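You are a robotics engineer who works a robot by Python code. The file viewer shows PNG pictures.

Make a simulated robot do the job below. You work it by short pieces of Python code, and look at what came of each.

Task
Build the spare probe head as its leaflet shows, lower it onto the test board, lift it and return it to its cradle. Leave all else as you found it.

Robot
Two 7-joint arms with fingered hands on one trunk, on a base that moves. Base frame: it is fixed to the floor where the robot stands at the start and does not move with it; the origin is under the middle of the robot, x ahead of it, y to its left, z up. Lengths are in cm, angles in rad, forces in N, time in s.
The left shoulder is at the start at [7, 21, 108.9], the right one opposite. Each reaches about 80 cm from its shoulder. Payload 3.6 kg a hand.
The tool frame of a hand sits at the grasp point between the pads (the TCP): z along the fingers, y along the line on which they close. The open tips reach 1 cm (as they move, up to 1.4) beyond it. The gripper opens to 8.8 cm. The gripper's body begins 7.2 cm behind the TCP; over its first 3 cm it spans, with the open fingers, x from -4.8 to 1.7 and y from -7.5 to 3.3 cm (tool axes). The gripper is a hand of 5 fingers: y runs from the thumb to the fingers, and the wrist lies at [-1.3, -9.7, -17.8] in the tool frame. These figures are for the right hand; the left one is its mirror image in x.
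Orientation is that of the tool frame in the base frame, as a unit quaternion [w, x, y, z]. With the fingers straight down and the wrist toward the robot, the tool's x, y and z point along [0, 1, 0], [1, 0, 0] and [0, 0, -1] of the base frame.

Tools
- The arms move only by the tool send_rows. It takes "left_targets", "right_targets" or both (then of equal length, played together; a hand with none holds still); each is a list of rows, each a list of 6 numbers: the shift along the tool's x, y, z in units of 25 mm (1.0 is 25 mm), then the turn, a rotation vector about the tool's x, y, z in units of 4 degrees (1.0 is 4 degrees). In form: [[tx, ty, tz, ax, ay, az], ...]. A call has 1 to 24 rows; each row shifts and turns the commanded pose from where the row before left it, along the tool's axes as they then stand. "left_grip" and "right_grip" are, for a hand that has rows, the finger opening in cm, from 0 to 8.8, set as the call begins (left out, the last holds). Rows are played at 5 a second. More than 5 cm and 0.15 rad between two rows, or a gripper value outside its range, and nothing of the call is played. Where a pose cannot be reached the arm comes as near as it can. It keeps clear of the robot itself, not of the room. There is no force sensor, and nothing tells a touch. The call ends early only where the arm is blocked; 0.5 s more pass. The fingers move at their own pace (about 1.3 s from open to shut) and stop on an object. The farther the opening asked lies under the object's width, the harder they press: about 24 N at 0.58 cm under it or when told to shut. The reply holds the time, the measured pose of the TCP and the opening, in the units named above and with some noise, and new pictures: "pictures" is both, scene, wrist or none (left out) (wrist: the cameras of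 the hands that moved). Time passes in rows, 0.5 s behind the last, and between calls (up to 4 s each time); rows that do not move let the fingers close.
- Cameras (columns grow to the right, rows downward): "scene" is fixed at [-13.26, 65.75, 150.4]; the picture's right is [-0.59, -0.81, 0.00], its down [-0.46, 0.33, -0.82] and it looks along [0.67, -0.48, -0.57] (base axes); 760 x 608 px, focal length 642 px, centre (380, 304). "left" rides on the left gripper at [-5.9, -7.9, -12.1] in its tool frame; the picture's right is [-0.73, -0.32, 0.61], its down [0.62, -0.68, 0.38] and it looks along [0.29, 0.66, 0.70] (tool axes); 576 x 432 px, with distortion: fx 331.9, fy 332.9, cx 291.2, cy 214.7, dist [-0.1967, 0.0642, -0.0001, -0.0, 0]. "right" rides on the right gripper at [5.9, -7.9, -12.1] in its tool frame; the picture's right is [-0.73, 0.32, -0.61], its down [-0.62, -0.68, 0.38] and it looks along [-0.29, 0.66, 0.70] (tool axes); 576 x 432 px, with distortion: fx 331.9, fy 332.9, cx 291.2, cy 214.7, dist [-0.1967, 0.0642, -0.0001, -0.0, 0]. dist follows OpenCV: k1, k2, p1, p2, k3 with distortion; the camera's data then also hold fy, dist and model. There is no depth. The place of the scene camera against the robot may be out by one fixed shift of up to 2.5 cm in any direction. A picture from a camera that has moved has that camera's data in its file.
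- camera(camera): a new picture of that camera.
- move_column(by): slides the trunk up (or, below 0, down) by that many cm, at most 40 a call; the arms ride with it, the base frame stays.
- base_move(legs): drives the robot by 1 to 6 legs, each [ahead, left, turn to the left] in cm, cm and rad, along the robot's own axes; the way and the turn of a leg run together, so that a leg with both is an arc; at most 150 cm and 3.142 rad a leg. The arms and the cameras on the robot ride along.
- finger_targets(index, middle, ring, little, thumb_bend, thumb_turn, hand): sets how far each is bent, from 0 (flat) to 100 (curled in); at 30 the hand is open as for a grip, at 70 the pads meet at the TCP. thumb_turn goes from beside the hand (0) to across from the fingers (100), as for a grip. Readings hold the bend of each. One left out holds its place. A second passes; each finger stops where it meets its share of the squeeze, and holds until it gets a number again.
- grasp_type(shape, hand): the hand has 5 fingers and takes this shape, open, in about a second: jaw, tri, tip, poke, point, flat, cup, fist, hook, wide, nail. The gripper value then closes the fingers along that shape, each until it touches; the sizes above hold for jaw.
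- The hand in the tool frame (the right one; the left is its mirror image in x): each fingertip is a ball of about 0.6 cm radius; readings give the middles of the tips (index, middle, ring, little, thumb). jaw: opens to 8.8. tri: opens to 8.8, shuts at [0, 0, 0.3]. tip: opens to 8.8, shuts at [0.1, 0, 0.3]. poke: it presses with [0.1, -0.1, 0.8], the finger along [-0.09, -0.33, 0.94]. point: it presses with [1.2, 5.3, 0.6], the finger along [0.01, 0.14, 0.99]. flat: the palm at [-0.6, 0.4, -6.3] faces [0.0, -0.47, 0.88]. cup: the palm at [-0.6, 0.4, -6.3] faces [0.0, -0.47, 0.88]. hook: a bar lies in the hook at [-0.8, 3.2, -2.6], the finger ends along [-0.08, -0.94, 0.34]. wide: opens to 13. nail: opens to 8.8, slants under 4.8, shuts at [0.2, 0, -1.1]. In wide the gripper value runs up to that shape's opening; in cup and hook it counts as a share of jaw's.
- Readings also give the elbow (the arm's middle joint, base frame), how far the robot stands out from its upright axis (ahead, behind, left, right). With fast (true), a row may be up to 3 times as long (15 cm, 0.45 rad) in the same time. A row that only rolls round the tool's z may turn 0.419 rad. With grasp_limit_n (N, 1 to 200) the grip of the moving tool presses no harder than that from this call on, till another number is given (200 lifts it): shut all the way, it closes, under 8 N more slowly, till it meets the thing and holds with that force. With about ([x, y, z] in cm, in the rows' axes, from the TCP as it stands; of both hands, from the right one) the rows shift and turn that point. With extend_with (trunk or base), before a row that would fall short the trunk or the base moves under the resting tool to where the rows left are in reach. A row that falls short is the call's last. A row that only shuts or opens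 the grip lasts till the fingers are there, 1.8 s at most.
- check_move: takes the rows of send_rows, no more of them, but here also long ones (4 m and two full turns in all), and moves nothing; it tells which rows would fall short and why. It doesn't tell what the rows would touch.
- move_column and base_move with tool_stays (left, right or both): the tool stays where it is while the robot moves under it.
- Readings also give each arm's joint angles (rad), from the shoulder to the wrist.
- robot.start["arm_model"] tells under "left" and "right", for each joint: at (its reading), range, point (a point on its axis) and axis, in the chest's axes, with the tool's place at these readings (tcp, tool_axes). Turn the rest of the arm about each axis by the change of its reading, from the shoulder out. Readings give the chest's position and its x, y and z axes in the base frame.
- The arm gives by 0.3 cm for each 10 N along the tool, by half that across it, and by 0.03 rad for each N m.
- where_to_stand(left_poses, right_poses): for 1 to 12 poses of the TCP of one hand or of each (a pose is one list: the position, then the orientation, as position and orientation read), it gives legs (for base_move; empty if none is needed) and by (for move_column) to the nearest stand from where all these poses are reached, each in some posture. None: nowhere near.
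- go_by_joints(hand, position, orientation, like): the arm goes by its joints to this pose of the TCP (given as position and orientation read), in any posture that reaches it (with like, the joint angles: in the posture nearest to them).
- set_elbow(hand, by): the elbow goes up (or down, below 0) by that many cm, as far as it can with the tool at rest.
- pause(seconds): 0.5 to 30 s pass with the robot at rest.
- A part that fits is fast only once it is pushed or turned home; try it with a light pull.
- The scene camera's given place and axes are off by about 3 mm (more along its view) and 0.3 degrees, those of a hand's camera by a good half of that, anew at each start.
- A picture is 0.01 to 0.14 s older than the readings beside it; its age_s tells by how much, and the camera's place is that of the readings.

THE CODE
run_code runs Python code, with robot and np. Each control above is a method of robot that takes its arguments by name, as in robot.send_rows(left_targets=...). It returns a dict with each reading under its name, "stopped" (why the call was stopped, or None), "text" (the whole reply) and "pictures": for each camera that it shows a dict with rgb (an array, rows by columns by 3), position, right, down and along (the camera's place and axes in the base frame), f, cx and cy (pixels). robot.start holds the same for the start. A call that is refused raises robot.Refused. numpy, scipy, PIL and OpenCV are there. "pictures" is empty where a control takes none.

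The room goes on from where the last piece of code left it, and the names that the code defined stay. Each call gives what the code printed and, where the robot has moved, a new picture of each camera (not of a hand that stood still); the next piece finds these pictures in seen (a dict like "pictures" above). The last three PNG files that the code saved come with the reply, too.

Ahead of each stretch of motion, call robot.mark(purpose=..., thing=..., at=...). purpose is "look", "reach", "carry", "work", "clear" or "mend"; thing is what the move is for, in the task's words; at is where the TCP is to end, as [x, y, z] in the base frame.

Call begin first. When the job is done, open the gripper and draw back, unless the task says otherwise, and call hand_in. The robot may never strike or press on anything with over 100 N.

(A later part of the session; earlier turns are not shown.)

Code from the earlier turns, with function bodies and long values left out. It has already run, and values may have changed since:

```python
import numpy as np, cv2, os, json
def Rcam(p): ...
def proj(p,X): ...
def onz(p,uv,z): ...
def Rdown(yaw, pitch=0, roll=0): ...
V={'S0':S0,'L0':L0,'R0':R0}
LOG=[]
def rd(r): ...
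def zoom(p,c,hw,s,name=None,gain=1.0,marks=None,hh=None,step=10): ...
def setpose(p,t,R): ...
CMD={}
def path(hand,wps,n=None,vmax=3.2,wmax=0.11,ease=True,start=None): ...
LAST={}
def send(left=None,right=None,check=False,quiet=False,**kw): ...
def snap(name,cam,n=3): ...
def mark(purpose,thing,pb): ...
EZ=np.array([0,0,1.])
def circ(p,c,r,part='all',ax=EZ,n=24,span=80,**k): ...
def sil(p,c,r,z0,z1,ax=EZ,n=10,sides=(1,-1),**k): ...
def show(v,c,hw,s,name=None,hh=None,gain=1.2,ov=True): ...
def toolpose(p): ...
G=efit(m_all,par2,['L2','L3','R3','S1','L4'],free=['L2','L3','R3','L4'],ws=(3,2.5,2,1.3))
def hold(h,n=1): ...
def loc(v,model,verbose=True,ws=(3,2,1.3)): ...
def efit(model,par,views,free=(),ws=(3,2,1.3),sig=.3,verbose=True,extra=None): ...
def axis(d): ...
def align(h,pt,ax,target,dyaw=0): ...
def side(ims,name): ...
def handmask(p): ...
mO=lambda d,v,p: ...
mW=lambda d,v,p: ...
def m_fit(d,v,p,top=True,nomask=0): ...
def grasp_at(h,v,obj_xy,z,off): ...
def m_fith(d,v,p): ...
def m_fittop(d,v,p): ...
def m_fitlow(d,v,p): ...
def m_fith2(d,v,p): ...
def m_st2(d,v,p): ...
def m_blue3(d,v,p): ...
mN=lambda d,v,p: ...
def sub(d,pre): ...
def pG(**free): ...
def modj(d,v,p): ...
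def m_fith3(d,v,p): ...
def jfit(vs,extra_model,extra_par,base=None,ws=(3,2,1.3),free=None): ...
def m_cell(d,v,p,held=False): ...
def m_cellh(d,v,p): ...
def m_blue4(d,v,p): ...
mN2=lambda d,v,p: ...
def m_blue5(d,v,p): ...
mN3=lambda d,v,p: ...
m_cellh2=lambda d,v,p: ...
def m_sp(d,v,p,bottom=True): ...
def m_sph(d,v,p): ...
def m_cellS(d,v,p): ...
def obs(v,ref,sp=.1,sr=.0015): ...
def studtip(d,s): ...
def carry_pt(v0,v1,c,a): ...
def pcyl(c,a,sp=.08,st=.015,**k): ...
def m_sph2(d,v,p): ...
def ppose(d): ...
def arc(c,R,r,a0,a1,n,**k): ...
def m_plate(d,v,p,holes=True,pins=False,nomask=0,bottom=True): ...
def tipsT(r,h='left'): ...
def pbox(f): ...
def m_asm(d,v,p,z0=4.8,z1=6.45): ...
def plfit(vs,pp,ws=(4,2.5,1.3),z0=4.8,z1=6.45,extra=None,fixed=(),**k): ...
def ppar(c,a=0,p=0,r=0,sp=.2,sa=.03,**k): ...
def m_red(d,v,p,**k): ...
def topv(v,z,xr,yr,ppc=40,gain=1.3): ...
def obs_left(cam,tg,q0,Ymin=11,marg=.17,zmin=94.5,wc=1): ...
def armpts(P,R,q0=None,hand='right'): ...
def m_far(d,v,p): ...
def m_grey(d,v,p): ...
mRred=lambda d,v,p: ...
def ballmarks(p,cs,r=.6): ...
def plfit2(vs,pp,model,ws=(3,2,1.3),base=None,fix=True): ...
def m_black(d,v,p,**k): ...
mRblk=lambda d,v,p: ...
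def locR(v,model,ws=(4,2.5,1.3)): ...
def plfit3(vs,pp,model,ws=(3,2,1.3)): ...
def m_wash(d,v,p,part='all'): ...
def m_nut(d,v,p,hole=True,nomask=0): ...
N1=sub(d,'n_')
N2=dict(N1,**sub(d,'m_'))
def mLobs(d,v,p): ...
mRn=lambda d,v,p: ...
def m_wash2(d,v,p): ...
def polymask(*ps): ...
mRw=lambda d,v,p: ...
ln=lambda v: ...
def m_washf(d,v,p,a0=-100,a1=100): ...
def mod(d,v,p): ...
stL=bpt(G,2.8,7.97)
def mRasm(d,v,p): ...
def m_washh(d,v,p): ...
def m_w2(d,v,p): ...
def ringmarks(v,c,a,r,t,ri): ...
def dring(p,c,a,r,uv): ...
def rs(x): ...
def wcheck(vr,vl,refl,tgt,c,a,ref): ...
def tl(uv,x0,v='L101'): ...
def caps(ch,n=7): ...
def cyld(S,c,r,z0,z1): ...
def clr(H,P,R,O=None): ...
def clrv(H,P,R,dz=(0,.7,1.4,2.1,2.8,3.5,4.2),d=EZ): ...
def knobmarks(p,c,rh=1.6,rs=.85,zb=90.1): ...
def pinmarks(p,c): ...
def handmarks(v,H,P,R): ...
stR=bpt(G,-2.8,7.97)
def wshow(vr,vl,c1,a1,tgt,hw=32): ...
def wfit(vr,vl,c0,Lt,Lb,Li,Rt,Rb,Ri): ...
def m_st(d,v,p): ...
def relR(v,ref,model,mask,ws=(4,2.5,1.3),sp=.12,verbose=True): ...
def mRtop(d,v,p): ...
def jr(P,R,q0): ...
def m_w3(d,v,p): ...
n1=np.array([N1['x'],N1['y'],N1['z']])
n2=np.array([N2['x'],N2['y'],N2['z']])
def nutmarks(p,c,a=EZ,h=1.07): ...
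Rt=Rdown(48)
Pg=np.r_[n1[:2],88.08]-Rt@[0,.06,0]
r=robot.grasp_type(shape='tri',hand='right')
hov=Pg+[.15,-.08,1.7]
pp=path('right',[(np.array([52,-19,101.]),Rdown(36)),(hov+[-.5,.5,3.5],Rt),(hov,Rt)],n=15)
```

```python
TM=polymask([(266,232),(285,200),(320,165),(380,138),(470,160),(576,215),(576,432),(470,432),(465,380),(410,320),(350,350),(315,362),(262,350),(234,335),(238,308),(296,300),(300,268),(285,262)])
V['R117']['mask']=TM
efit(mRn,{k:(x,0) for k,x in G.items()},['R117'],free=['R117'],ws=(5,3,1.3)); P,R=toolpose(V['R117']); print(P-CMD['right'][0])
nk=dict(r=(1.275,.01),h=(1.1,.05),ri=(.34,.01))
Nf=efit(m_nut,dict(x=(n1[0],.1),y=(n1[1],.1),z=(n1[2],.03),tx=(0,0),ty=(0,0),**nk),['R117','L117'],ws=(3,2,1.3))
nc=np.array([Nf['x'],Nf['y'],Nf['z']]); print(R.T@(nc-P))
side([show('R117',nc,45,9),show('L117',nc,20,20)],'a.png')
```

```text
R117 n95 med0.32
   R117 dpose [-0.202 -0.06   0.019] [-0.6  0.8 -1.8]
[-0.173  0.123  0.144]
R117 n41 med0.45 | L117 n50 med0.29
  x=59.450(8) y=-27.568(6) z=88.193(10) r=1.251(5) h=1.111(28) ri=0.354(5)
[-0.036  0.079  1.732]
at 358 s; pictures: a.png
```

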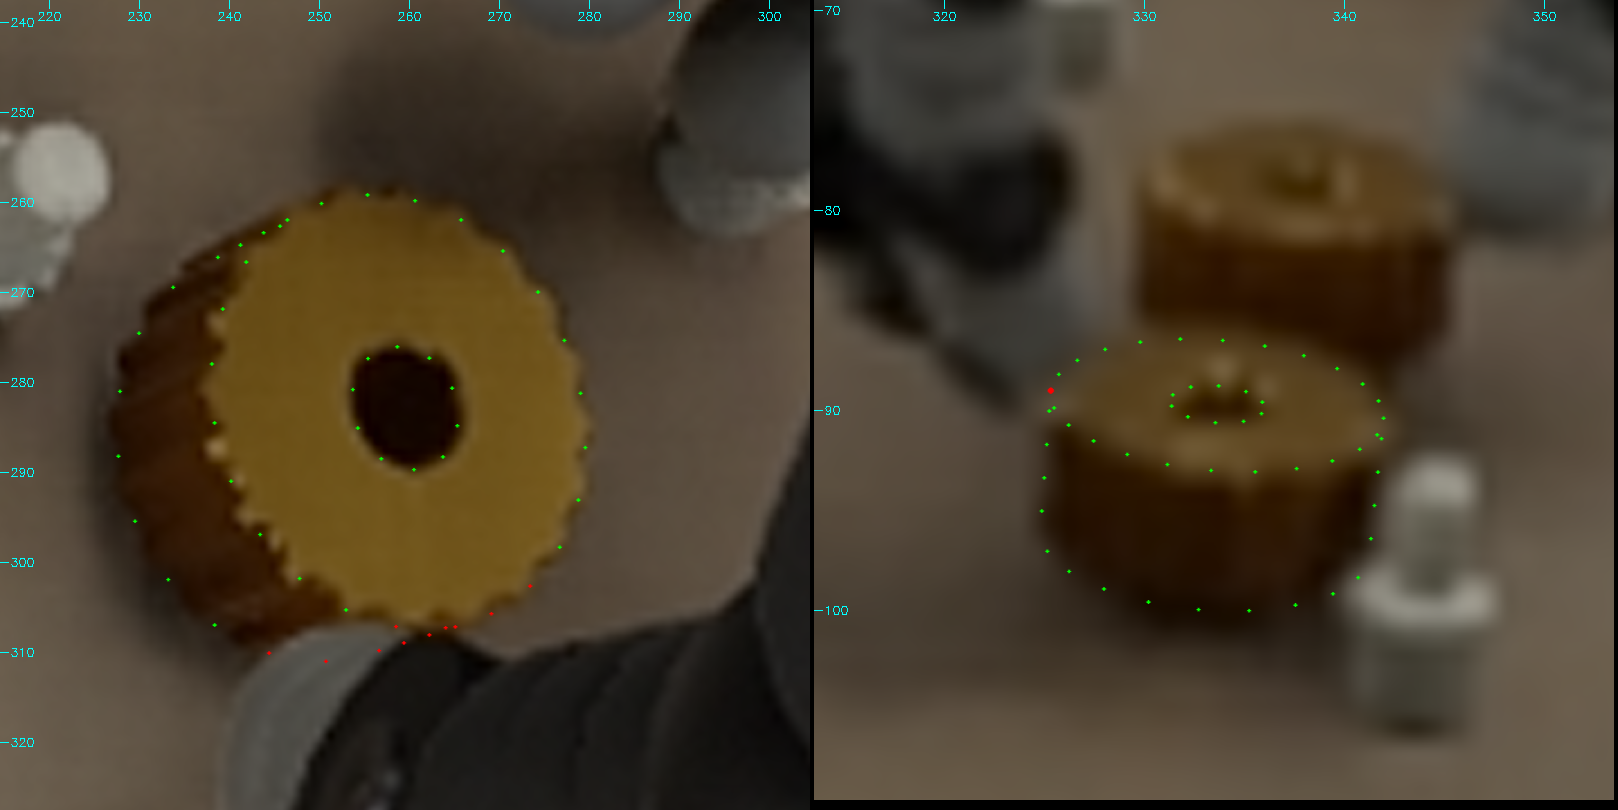

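```python
Pg=CMD['right'][0]+R@[-.04,.04,0]+[0,0,-1.9]
send(right=path('right',[(Pg,Rt)],n=4),quiet=True)
send(right=hold('right',2),right_grip=1.55,grasp_limit_n=12); print(LAST['right_fingertips'])
snap('R118','right'); snap('L118','left'); obs('L118','L117'); loc('L118',mLobs,verbose=False)
TM2=polymask([(266,245),(280,215),(320,165),(380,138),(470,160),(576,215),(576,432),(470,432),(465,380),(410,320),(350,350),(315,362),(262,345),(240,325),(246,296),(296,296),(300,272),(285,270)])
relR('R118','R117',lambda d,v,p:m_far(d,v,p)+m_nut(N2,v,p),TM2)
side([show('R118',nc,50,8,ov=False),show('L118',nc,25,16,ov=False)],'a.png')
```

```text
right cmd [ 59.602 -27.716  87.88 ] err [0.049 0.134 0.05 ] rot mrad [-3. -1. -1.] w 2.05 mg 0.68 j6 chest z 124.45
[[0.8, 1.43, 0.26], [-0.67, 1.41, 0.24], [-2.12, -0.55, -5.21], [-3.03, -0.74, -5.72], [0.04, -1.67, 0.24]]
R118 n53 med0.20
   R118 dpose [ 0.12   0.063 -0.01 ] [-0.6  1.  -1.6]
tool-cmd [-0.062  0.163  0.124]
at 361 s; pictures: scene, right, a.png
```

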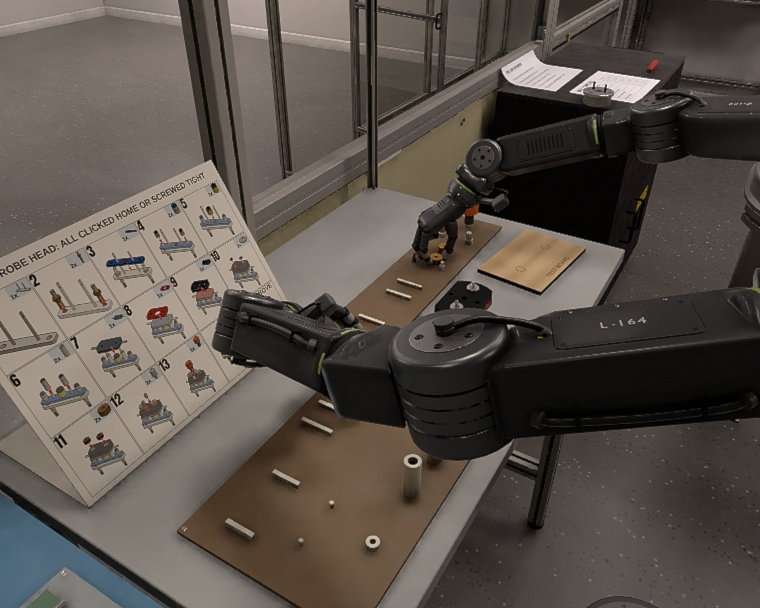

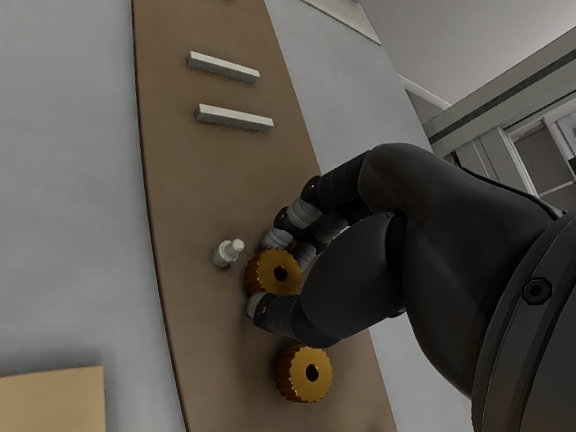

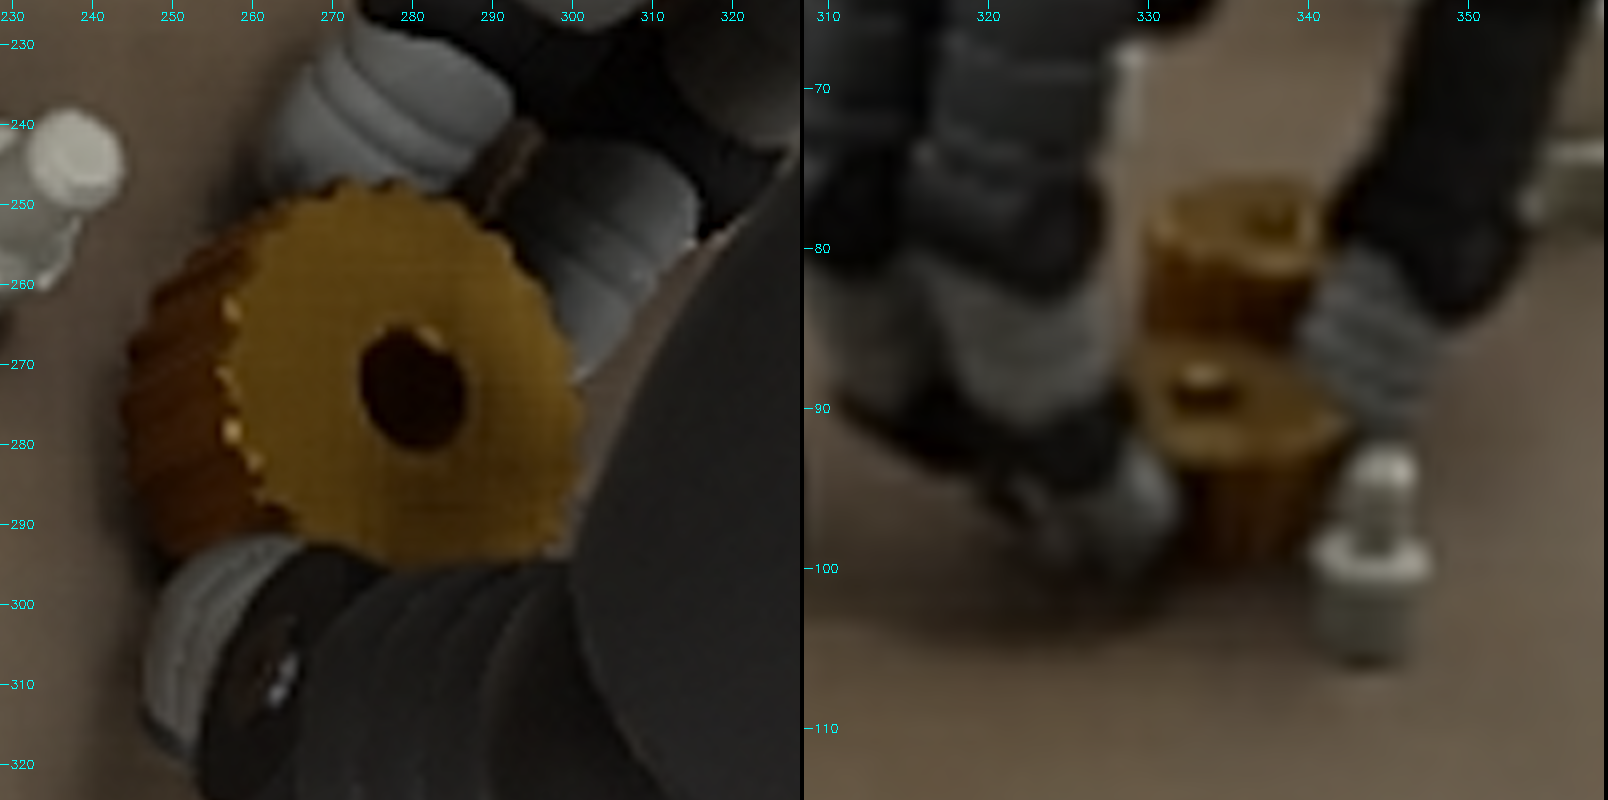

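```python
def m_nuth(d,v,p):
    c=np.array([d['x'],d['y'],d['z']]); a=axis(d)
    if p['cam']=='right':
        o=[circ(p,c,d['r'],(-100,20),ax=a,n=14,nomask=1),circ(p,c,d['r'],(-215,-105),ax=a,n=14,nomask=1),circ(p,c-a*d['h'],d['r'],(-80,0),ax=a,n=10,nomask=1),circ(p,c,d['ri'],ax=a,n=14,nomask=1),sil(p,c,d['r'],-d['h']+.15,-.15,ax=a,n=4,sides=(-1,),nomask=1)]
        return o
    return [circ(p,c,d['r'],(-5,50),ax=a,n=6,nomask=1),circ(p,c,d['r'],(130,200),ax=a,n=6,nomask=1),circ(p,c-a*d['h'],d['r'],(5,40),ax=a,n=4,nomask=1,wt=.5)]
P,R=toolpose(V['R118'])
c=onz(V['R118'],[(280,273)],88.3)[0]
nk=dict(r=(1.26,.005),h=(1.11,.015),ri=(.355,.005))
Nf=efit(m_nuth,dict(x=(c[0],.1),y=(c[1],.1),z=(88.3,.1),tx=(0,.05),ty=(0,.05),**nk),['R118','L118'],ws=(3,2,1.3))
nc=np.array([Nf['x'],Nf['y'],Nf['z']]); na=axis(Nf); print(R.T@(nc-P),R.T@na)
side([show('R118',nc,40,10),show('L118',nc,20,20)],'a.png')
```

```text
R118 n52 med0.38 | L118 n16 med0.32
  x=59.478(14) y=-27.510(6) z=88.237(16) tx=-0.002(7) ty=0.017(8) r=1.268(4) h=1.127(13) ri=0.360(4)
[ 0.074 -0.011 -0.233] [ 0.012  0.007 -1.   ]
at 361 s; pictures: a.png
```

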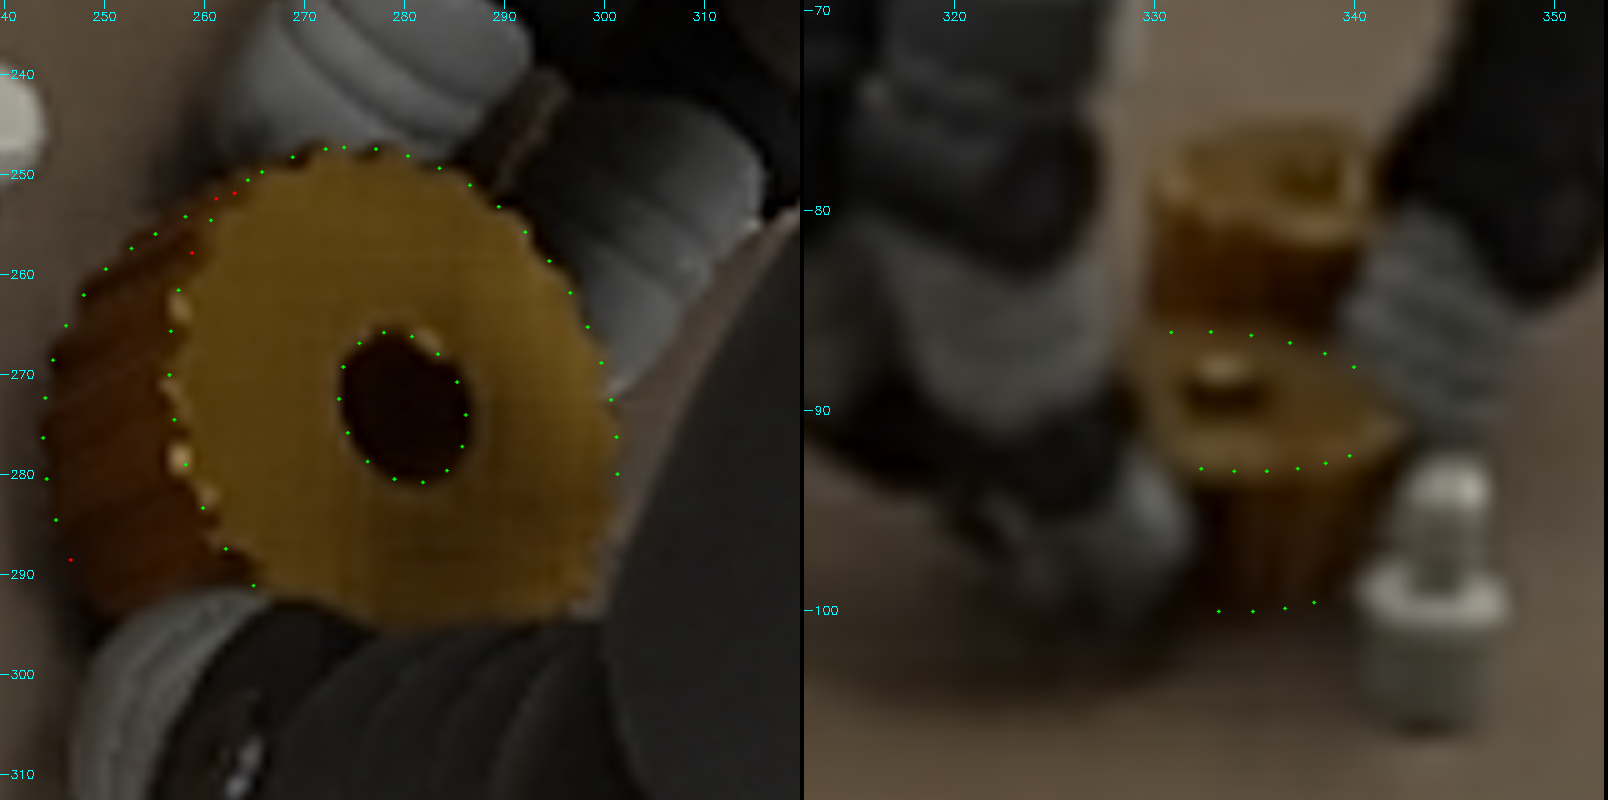

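```python
NO=R.T@(nc-P); NO0=NO.copy()
def npose(st,ztop,yaw,off=None):
    R=Rdown(yaw); return (np.r_[st[:2],ztop]-R@(NO if off is None else off),R)
P0=CMD['right'][0]; ER=np.array([.08,-.1,-.1])
Y0=110
T=npose(stR,101.75,Y0); T=(T[0]+ER,T[1])
pp=path('right',[(P0+[0,0,3],Rt),(np.array([53,-20,99.]),Rdown(72)),(np.array([45,-8.5,103.5]),Rdown(103)),(T[0]+[0,0,1.0],T[1]),T],n=20)
print(np.array([p[0] for p in pp]).round(1)[-9:])
send(right=pp+[npose(stR,101.1,y) for y in (70,30,-10,-40)],check=True)
q=np.array(LAST['right_joint angles'])
for P_,R_ in pp[3::4]+[npose(stR,101.1,y) for y in (120,90,70,50,30,10,-10,-25,-40)]:
    q,m,j,e,J=jr(P_,R_,q); print(q.round(2),'mg %.2f j%d e%.2f'%(m,j,e),J[3].round(0))
```

```text
[[ 49.6 -15.2 101.6]
 [ 48.5 -13.5 102.4]
 [ 47.5 -11.9 102.9]
 [ 46.4 -10.4 103.3]
 [ 45.4  -9.1 103.5]
 [ 44.4  -7.8 103.4]
 [ 43.3  -6.5 103. ]
 [ 43.   -6.1 102.4]
 [ 43.   -6.1 101.4]]
every row is in reach
right fingertips at the last pose, as now bent (base frame): [[43.4, 11.2, 100.6], [42.9, 9.8, 100.6], [40.5, 9.0, 106.1], [40.2, 8.2, 106.6], [40.1, 11.4, 100.7]]
[ 1.17  0.68 -1.26  0.96  1.74 -0.93 -0.79] mg 0.48 j6 e0.00 [ 25. -40. 116.]
[ 1.33  0.77 -1.45  1.26  1.89 -1.   -0.84] mg 0.42 j6 e0.00 [ 24. -42. 120.]
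[ 1.47  0.74 -1.58  1.43  2.02 -1.06 -0.95] mg 0.35 j6 e0.00 [ 26. -42. 123.]
[ 1.56  0.64 -1.65  1.51  2.12 -1.11 -1.05] mg 0.30 j6 e0.00 [ 27. -39. 124.]
[ 1.53  0.57 -1.67  1.54  2.12 -1.11 -1.13] mg 0.31 j6 e0.00 [ 28. -37. 124.]
[ 1.56  0.51 -1.74  1.45  2.22 -1.18 -1.34] mg 0.23 j6 e0.00 [ 29. -35. 124.]
[ 1.44  0.66 -1.58  1.71  1.84 -0.95 -0.66] mg 0.46 j6 e0.00 [ 27. -40. 122.]
[ 1.42  0.72 -1.57  1.86  1.5  -0.87 -0.1 ] mg 0.54 j6 e0.00 [ 26. -41. 121.]
[ 1.47  0.73 -1.64  1.98  1.15 -0.89  0.51] mg 0.52 j6 e0.00 [ 26. -41. 122.]
[ 1.61  0.67 -1.81  2.06  0.92 -1.    1.1 ] mg 0.42 j6 e0.00 [ 27. -40. 125.]
[ 1.83  0.51 -2.05  2.08  0.89 -1.1   1.64] mg 0.31 j6 e0.00 [ 29. -36. 131.]
[ 2.    0.29 -2.22  2.03  1.06 -1.16  2.08] mg 0.25 j6 e0.00 [ 29. -30. 136.]
[ 2.08  0.15 -2.3   1.96  1.25 -1.18  2.3 ] mg 0.23 j6 e0.00 [ 29. -25. 138.]
[ 2.12  0.02 -2.35  1.87  1.47 -1.21  2.45] mg 0.21 j6 e0.00 [ 28. -22. 139.]
at 361 s; pictures: scene
```

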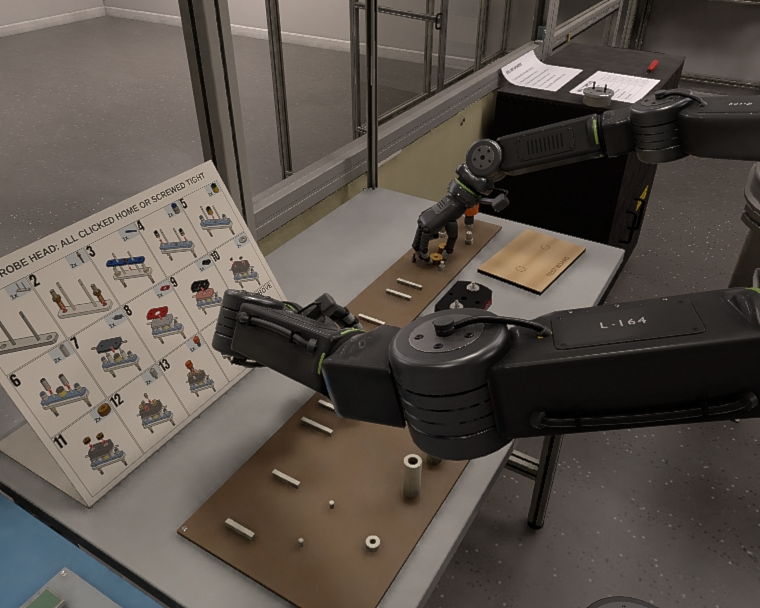

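```python
mark('carry','thumb nut',T[0]-[0,0,.6])
send(right=pp)
snap('R119','right'); snap('L119','left'); obs('L119','L118'); loc('L119',mLobs,verbose=False)
print(LAST['right_fingertips'])
TM3=polymask([(240,275),(248,255),(266,240),(280,215),(320,165),(380,138),(470,160),(576,215),(576,432),(470,432),(465,380),(410,320),(350,350),(315,362),(262,345),(240,325)])
V['R119']['mask']=TM3
efit(mRasm,{k:(x,0) for k,x in G.items()},['R119'],free=['R119'],ws=(6,4,2.5,1.3)); P,R=toolpose(V['R119']); print(P-CMD['right'][0])
nc=P+R@NO; print(nc-stR)
side([show('R119',(200,230),200,2.4,gain=1.4),zoom(V['L119'],proj(V['L119'],stR)[0],48,10,gain=1.6,marks=nutmarks(V['L119'],nc))],'a.png')
```

```text
right cmd [ 42.96   -6.081 101.417] err [0.053 0.07  0.173] rot mrad [ 0. -0. -1.] w 2.01 mg 0.30 j6 chest z 124.3
[[0.78, 1.29, 0.31], [-0.67, 1.41, 0.24], [-2.12, -0.43, -5.55], [-3.04, -0.55, -5.81], [0.04, -1.67, 0.24]]
R119 n96 med0.17
   R119 dpose [-0.06  0.13  0.21] [-1.7  1.  -0.2]
[-0.004  0.225  0.14 ]
[0.076 0.126 1.99 ]
at 366 s; pictures: scene, right, a.png
```

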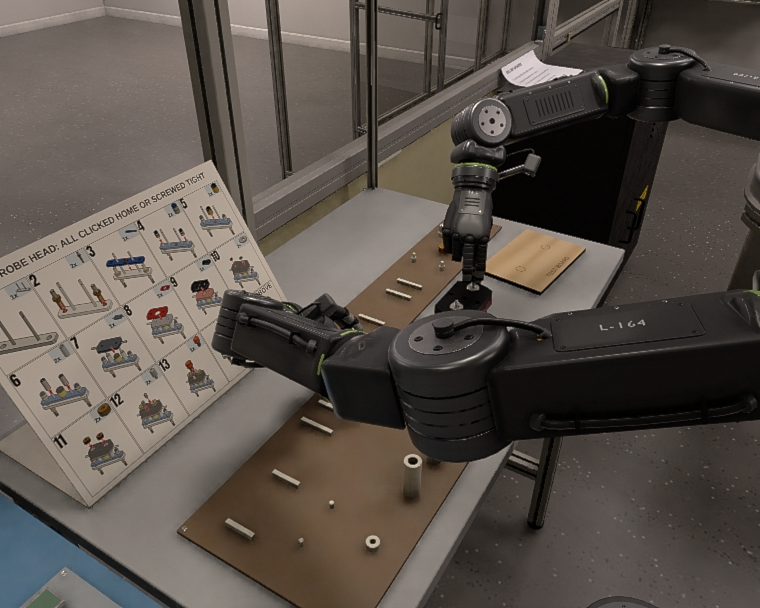

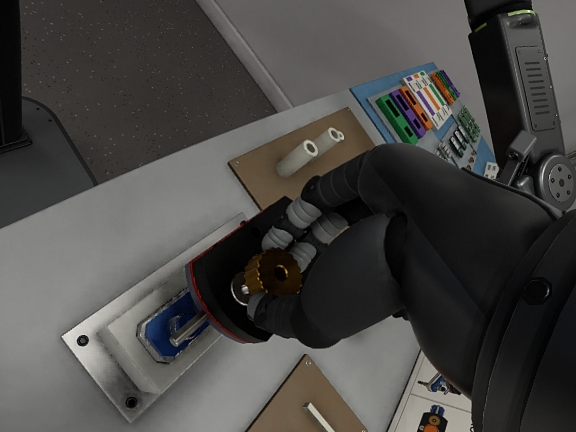

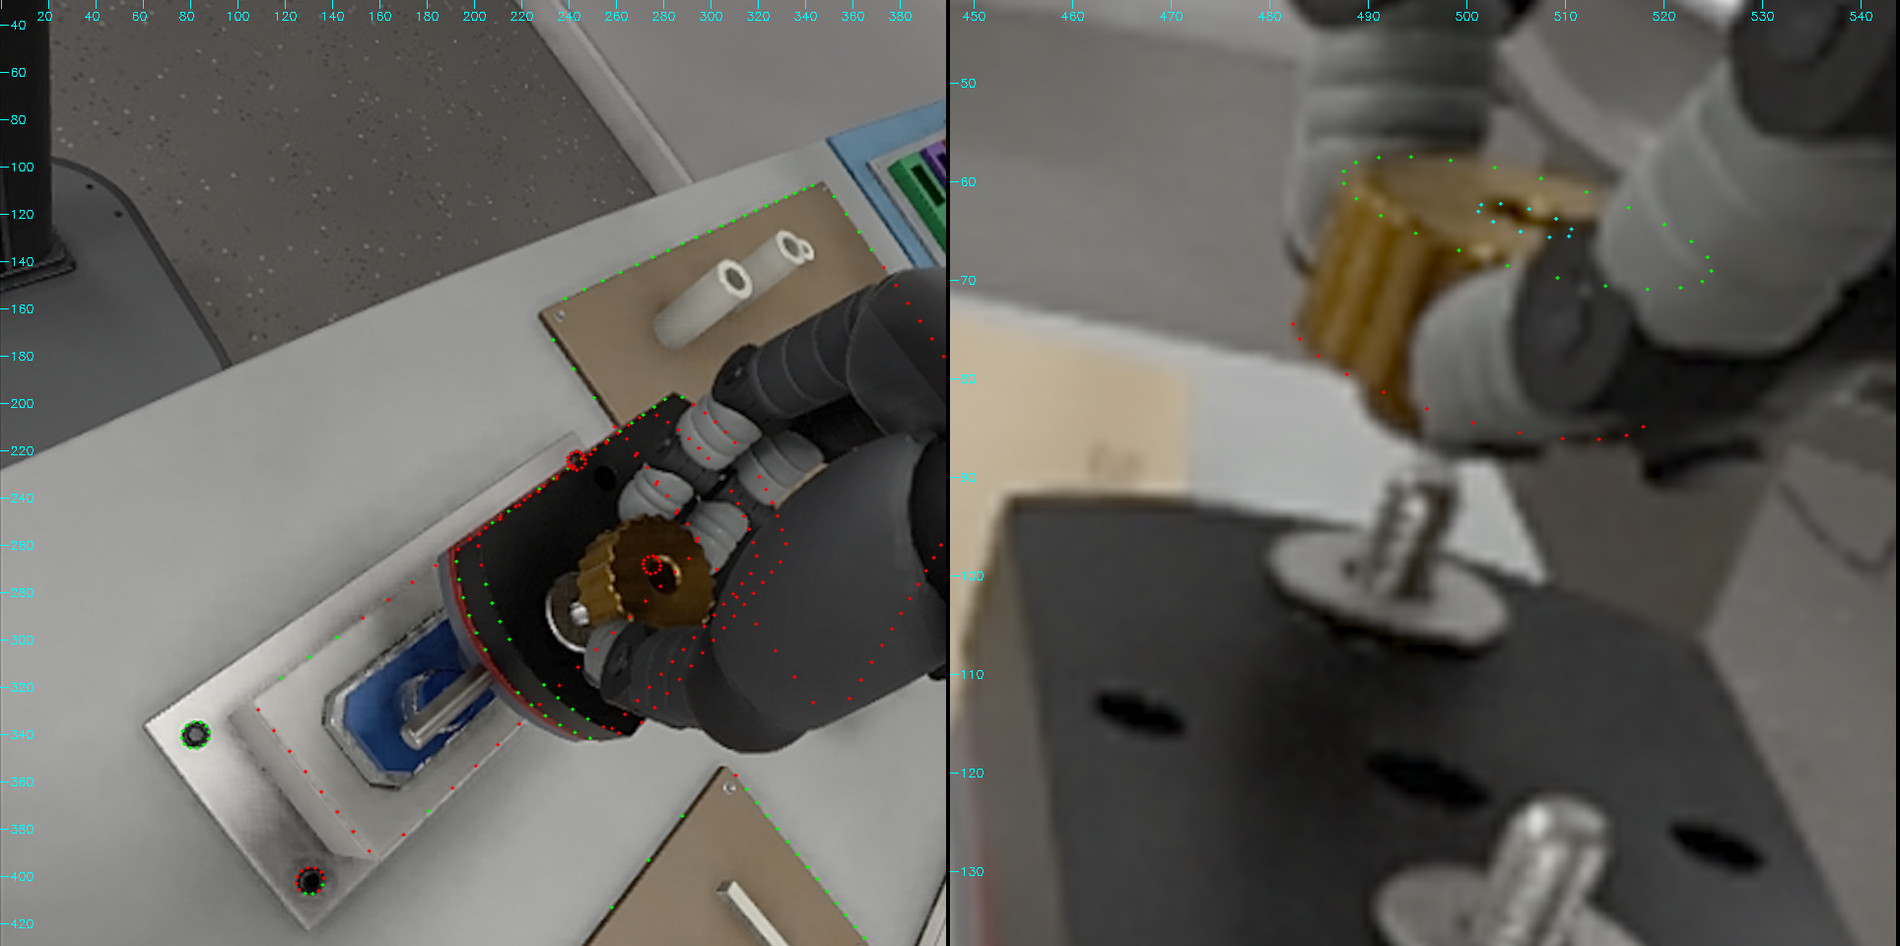

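```python
def m_nuth2(d,v,p):
    c=np.array([d['x'],d['y'],d['z']]); a=axis(d)
    if p['cam']=='right': return m_nuth(d,v,p)
    return [circ(p,c,d['r'],(190,270),ax=a,n=8,nomask=1),circ(p,c,d['r'],(-80,-20),ax=a,n=6,nomask=1),circ(p,c-a*d['h'],d['r'],(-80,-40),ax=a,n=5,nomask=1),sil(p,c,d['r'],-d['h']+.15,-.15,ax=a,n=6,sides=(-1,),nomask=1)]
nk=dict(r=(1.268,.005),h=(1.12,.015),ri=(.36,.005))
Nf=efit(m_nuth2,dict(x=(nc[0],.1),y=(nc[1],.1),z=(nc[2],.1),tx=(0,.03),ty=(0,.03),**nk),['R119','L119'],ws=(3,2,1.3))
nc=np.array([Nf['x'],Nf['y'],Nf['z']]); na=axis(Nf); print(R.T@(nc-P),R.T@na,'bottom-stud',nc-1.5*na-stR)
p=V['R119']; wR=np.array([42.839,-6.068,98.96])
im=zoom(p,(262,280),45,10,gain=1.8,marks=[(V['R119']['last'][0],(0,255,0)),(proj(p,sil(p,stR,.292,-.9,0)['P']),(255,0,255)),(proj(p,circ(p,wR,.85,n=30)['P']),(0,255,255))])
side([im,show('L119',nc-[0,0,1],30,15,gain=1.6)],'a.png')
```

```text
R119 n56 med0.40 | L119 n24 med0.26
  x=42.900(5) y=-5.907(8) z=101.826(8) tx=0.033(7) ty=0.005(6) r=1.266(3) h=1.120(10) ri=0.354(4)
[ 0.07  -0.029 -0.269] [-0.03  -0.009 -1.   ] bottom-stud [0.036 0.102 0.527]
at 366 s; pictures: a.png
```

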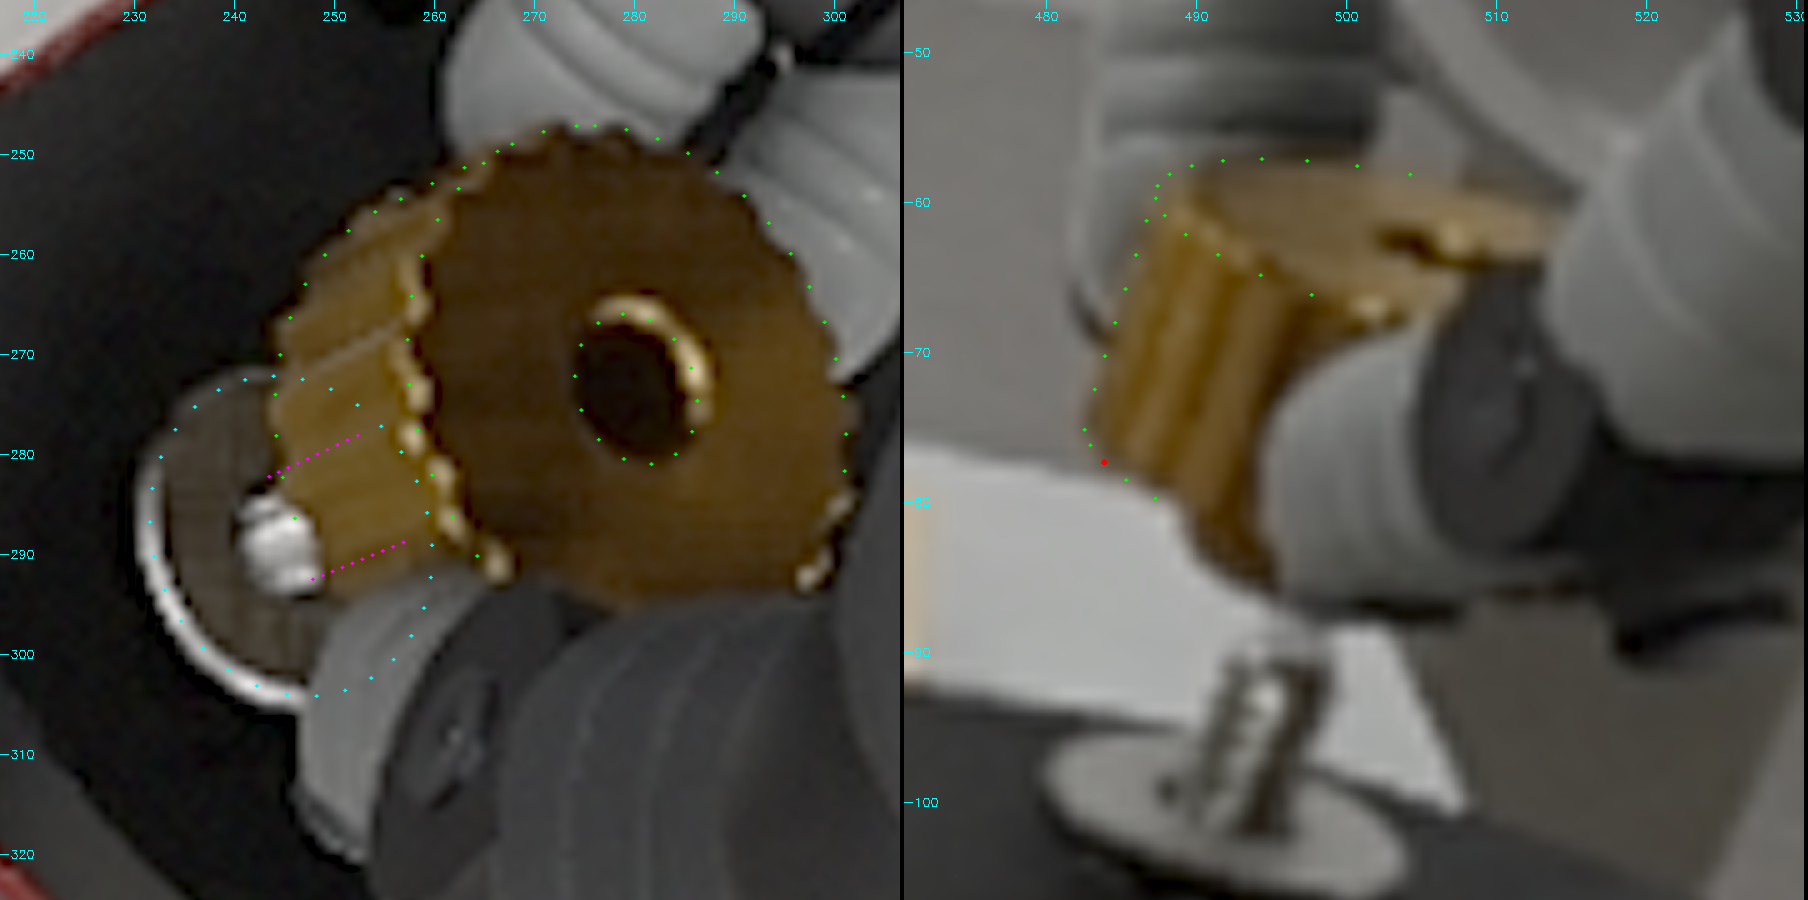

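```python
stR2=np.array([42.83,-6.04,99.8])
ah=np.array([.02,.006,1]); ah/=np.linalg.norm(ah)
T=align('right',nc-1.5*ah,ah,stR2+[0,0,.1]); print(T[0]-CMD['right'][0])
NO=R.T@(nc-P)
send(right=path('right',[T],n=2,ease=False)+[T])
def ncheck(k,kp,st,lfit=True,mod=None):
    vr,vl='R%d'%k,'L%d'%k
    snap(vr,'right'); snap(vl,'left'); obs(vl,'L%d'%kp); loc(vl,mLobs,verbose=False)
    P,R=relR(vr,'R%d'%kp,mRasm,TM3,verbose=False); c=P+R@NO
    Nf=efit(mod or m_nuth2,dict(x=(c[0],.1),y=(c[1],.1),z=(c[2],.1),tx=(0,.03),ty=(0,.03),**nk),[vr,vl] if lfit else [vr],ws=(3,2,1.3))
    nc=np.array([Nf['x'],Nf['y'],Nf['z']]); na=axis(Nf); print('in hand',R.T@(nc-P),'bottom-stud',nc-1.5*na-st,LAST['right_fingertips'][:2],LAST['right_fingertips'][4])
    p=V[vr]; im=zoom(p,(268,278),45,10,gain=1.8,marks=[(p['last'][0],(0,255,0)),(proj(p,sil(p,st,.292,-.9,0)['P']),(255,0,255))])
    side([im,show(vl,st+[0,0,.3],36,12,gain=1.6)],'a.png'); return nc,na
nc,na=ncheck(120,119,stR2)
```

```text
[-0.062 -0.13  -0.426]
right cmd [ 42.898  -6.212 100.991] err [0.033 0.029 0.199] rot mrad [ 4.  6. -1.] w 1.88 mg 0.32 j6 chest z 124.3
tool-cmd [0.061 0.179 0.227]
R120 n56 med0.35 | L120 n20 med0.34
  x=42.866(5) y=-6.100(8) z=101.512(8) tx=0.002(7) ty=0.018(6) r=1.267(3) h=1.112(10) ri=0.356(4)
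in hand [ 0.109 -0.031 -0.295] bottom-stud [ 0.032 -0.087  0.213] [[0.63, 1.48, 0.45], [-0.73, 1.5, 0.26]] [0.04, -1.67, 0.24]
at 367 s; pictures: scene, right, a.png
```

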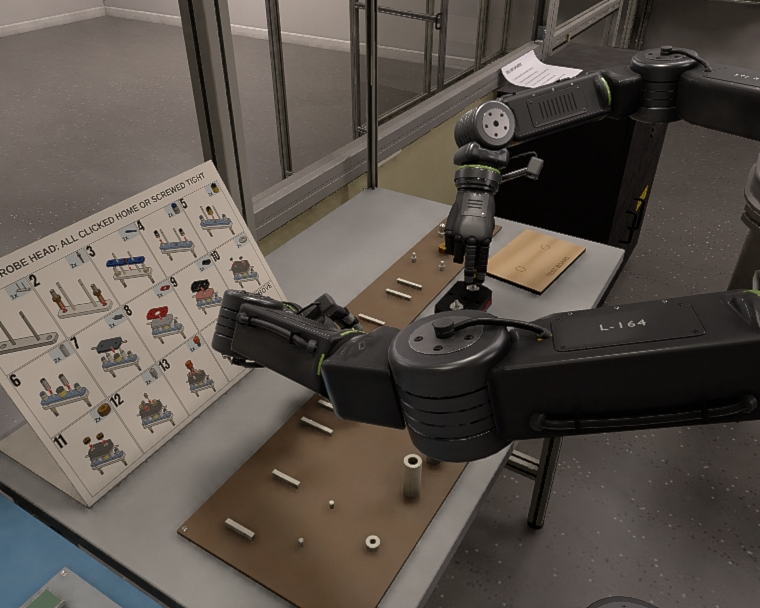

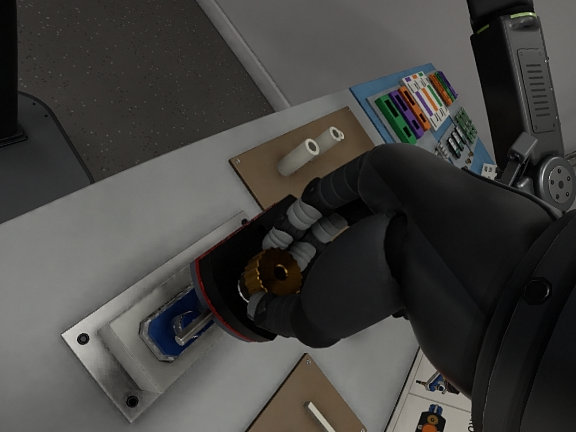

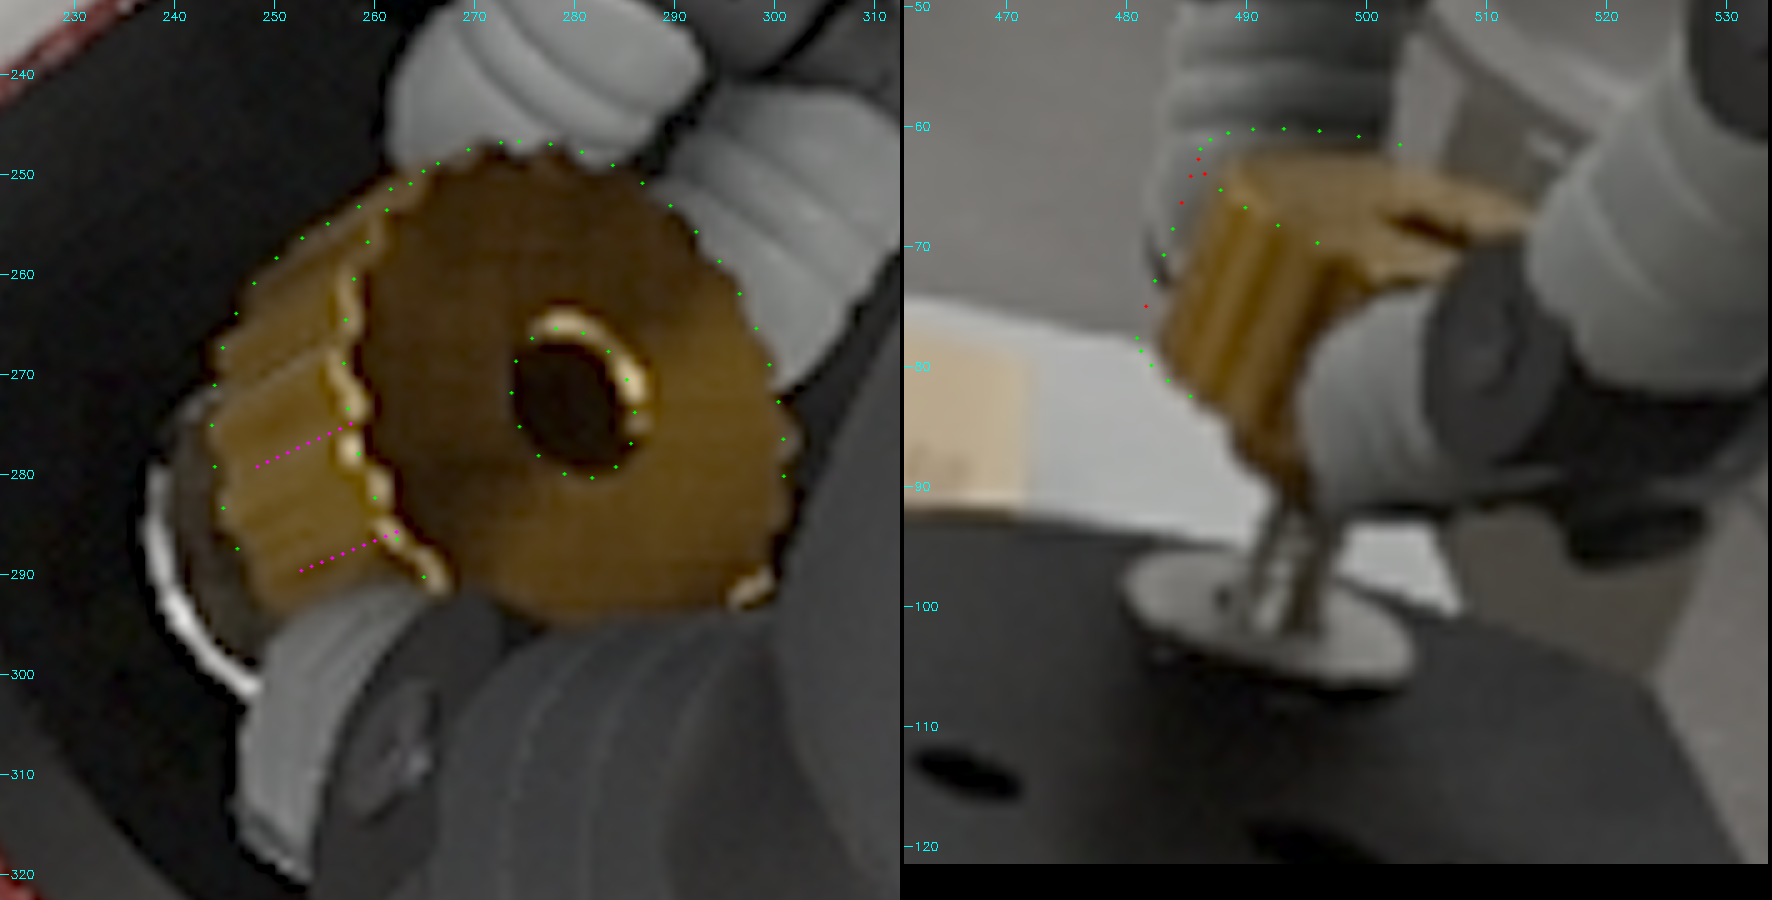

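```python
side([show('R120',(200,240),200,2.4,gain=1.4,ov=False),show('R116',(200,240),200,2.4,gain=1.4,ov=False)],'a.png')
```

```text
at 367 s; pictures: a.png
```

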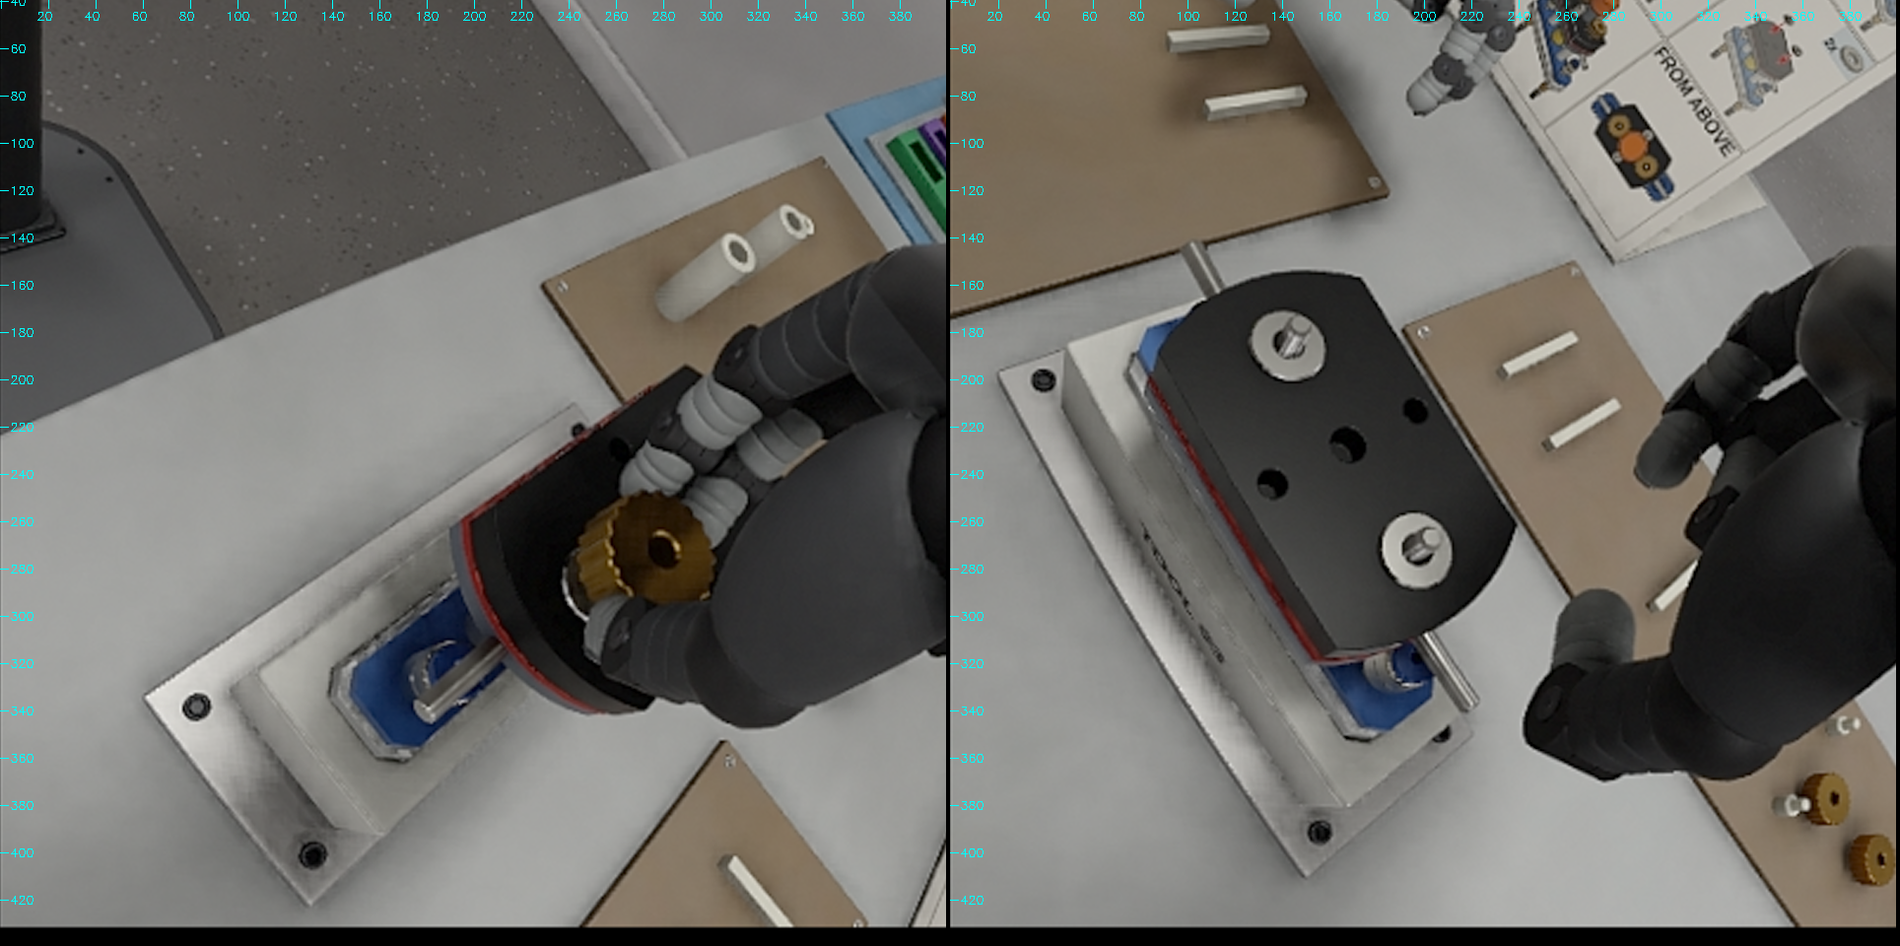

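```python
def joint(k,st,e0=None,mod=None,ws=(2.5,2,1.3),sc=None):
    vr,vl='R%d'%k,'L%d'%k; mod=mod or m_nuth2; sc=sc or mRasm
    P,R=toolpose(V[vr])
    if e0 is not None:
        d=V[vr]['cmd'][0]+e0-P; setpose(V[vr],V[vr]['position']+d,Rcam(V[vr])); P=P+d
    V[vr]['prior']=(V[vr]['position'].copy(),Rcam(V[vr])); V[vr]['sp']=.1; V[vr]['sr']=.002
    c=P+R@NO
    def mm(d,v,p): return mod(d,v,p)+(sc(G,v,p) if v==vr else [])
    Nf=efit(mm,dict(x=(c[0],.15),y=(c[1],.15),z=(c[2],.15),tx=(0,.02),ty=(0,.02),**nk),[vr,vl],free=[vr],ws=ws)
    P,R=toolpose(V[vr]); nc=np.array([Nf['x'],Nf['y'],Nf['z']]); na=axis(Nf)
    print('tool-cmd',P-V[vr]['cmd'][0],'in hand',R.T@(nc-P),'bottom-stud',nc-1.5*na-st)
    side([show(vr,(230,280),100,4.5,gain=1.6),show(vl,st+[0,0,.3],36,12,gain=1.6)],'a.png'); return nc,na
nc,na=joint(119,stR2)
nc,na=joint(120,stR2,e0=np.array([-.02,.2,.1]))
```

```text
R119 n149 med0.26 | L119 n22 med0.22
  x=42.898(7) y=-5.879(11) z=101.819(9) tx=0.010(7) ty=0.005(6) r=1.264(3) h=1.114(11) ri=0.356(4)
   R119 dpose [-0.019  0.008  0.024] [-0.6 -0.4 -0.2]
tool-cmd [-0.016  0.225  0.159] in hand [ 0.052 -0.006 -0.242] bottom-stud [0.053 0.154 0.519]
R120 n162 med0.23 | L120 n25 med0.15
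  x=42.727(6) y=-6.055(10) z=101.443(8) tx=-0.002(7) ty=-0.002(6) r=1.266(3) h=1.117(9) ri=0.355(4)
   R120 dpose [-0.16  -0.026  0.106] [ 0.1 -7.1 -0.4]
tool-cmd [-0.089  0.174  0.227] in hand [ 0.08   0.011 -0.225] bottom-stud [-0.1   -0.012  0.143]
at 367 s; pictures: a.png
```

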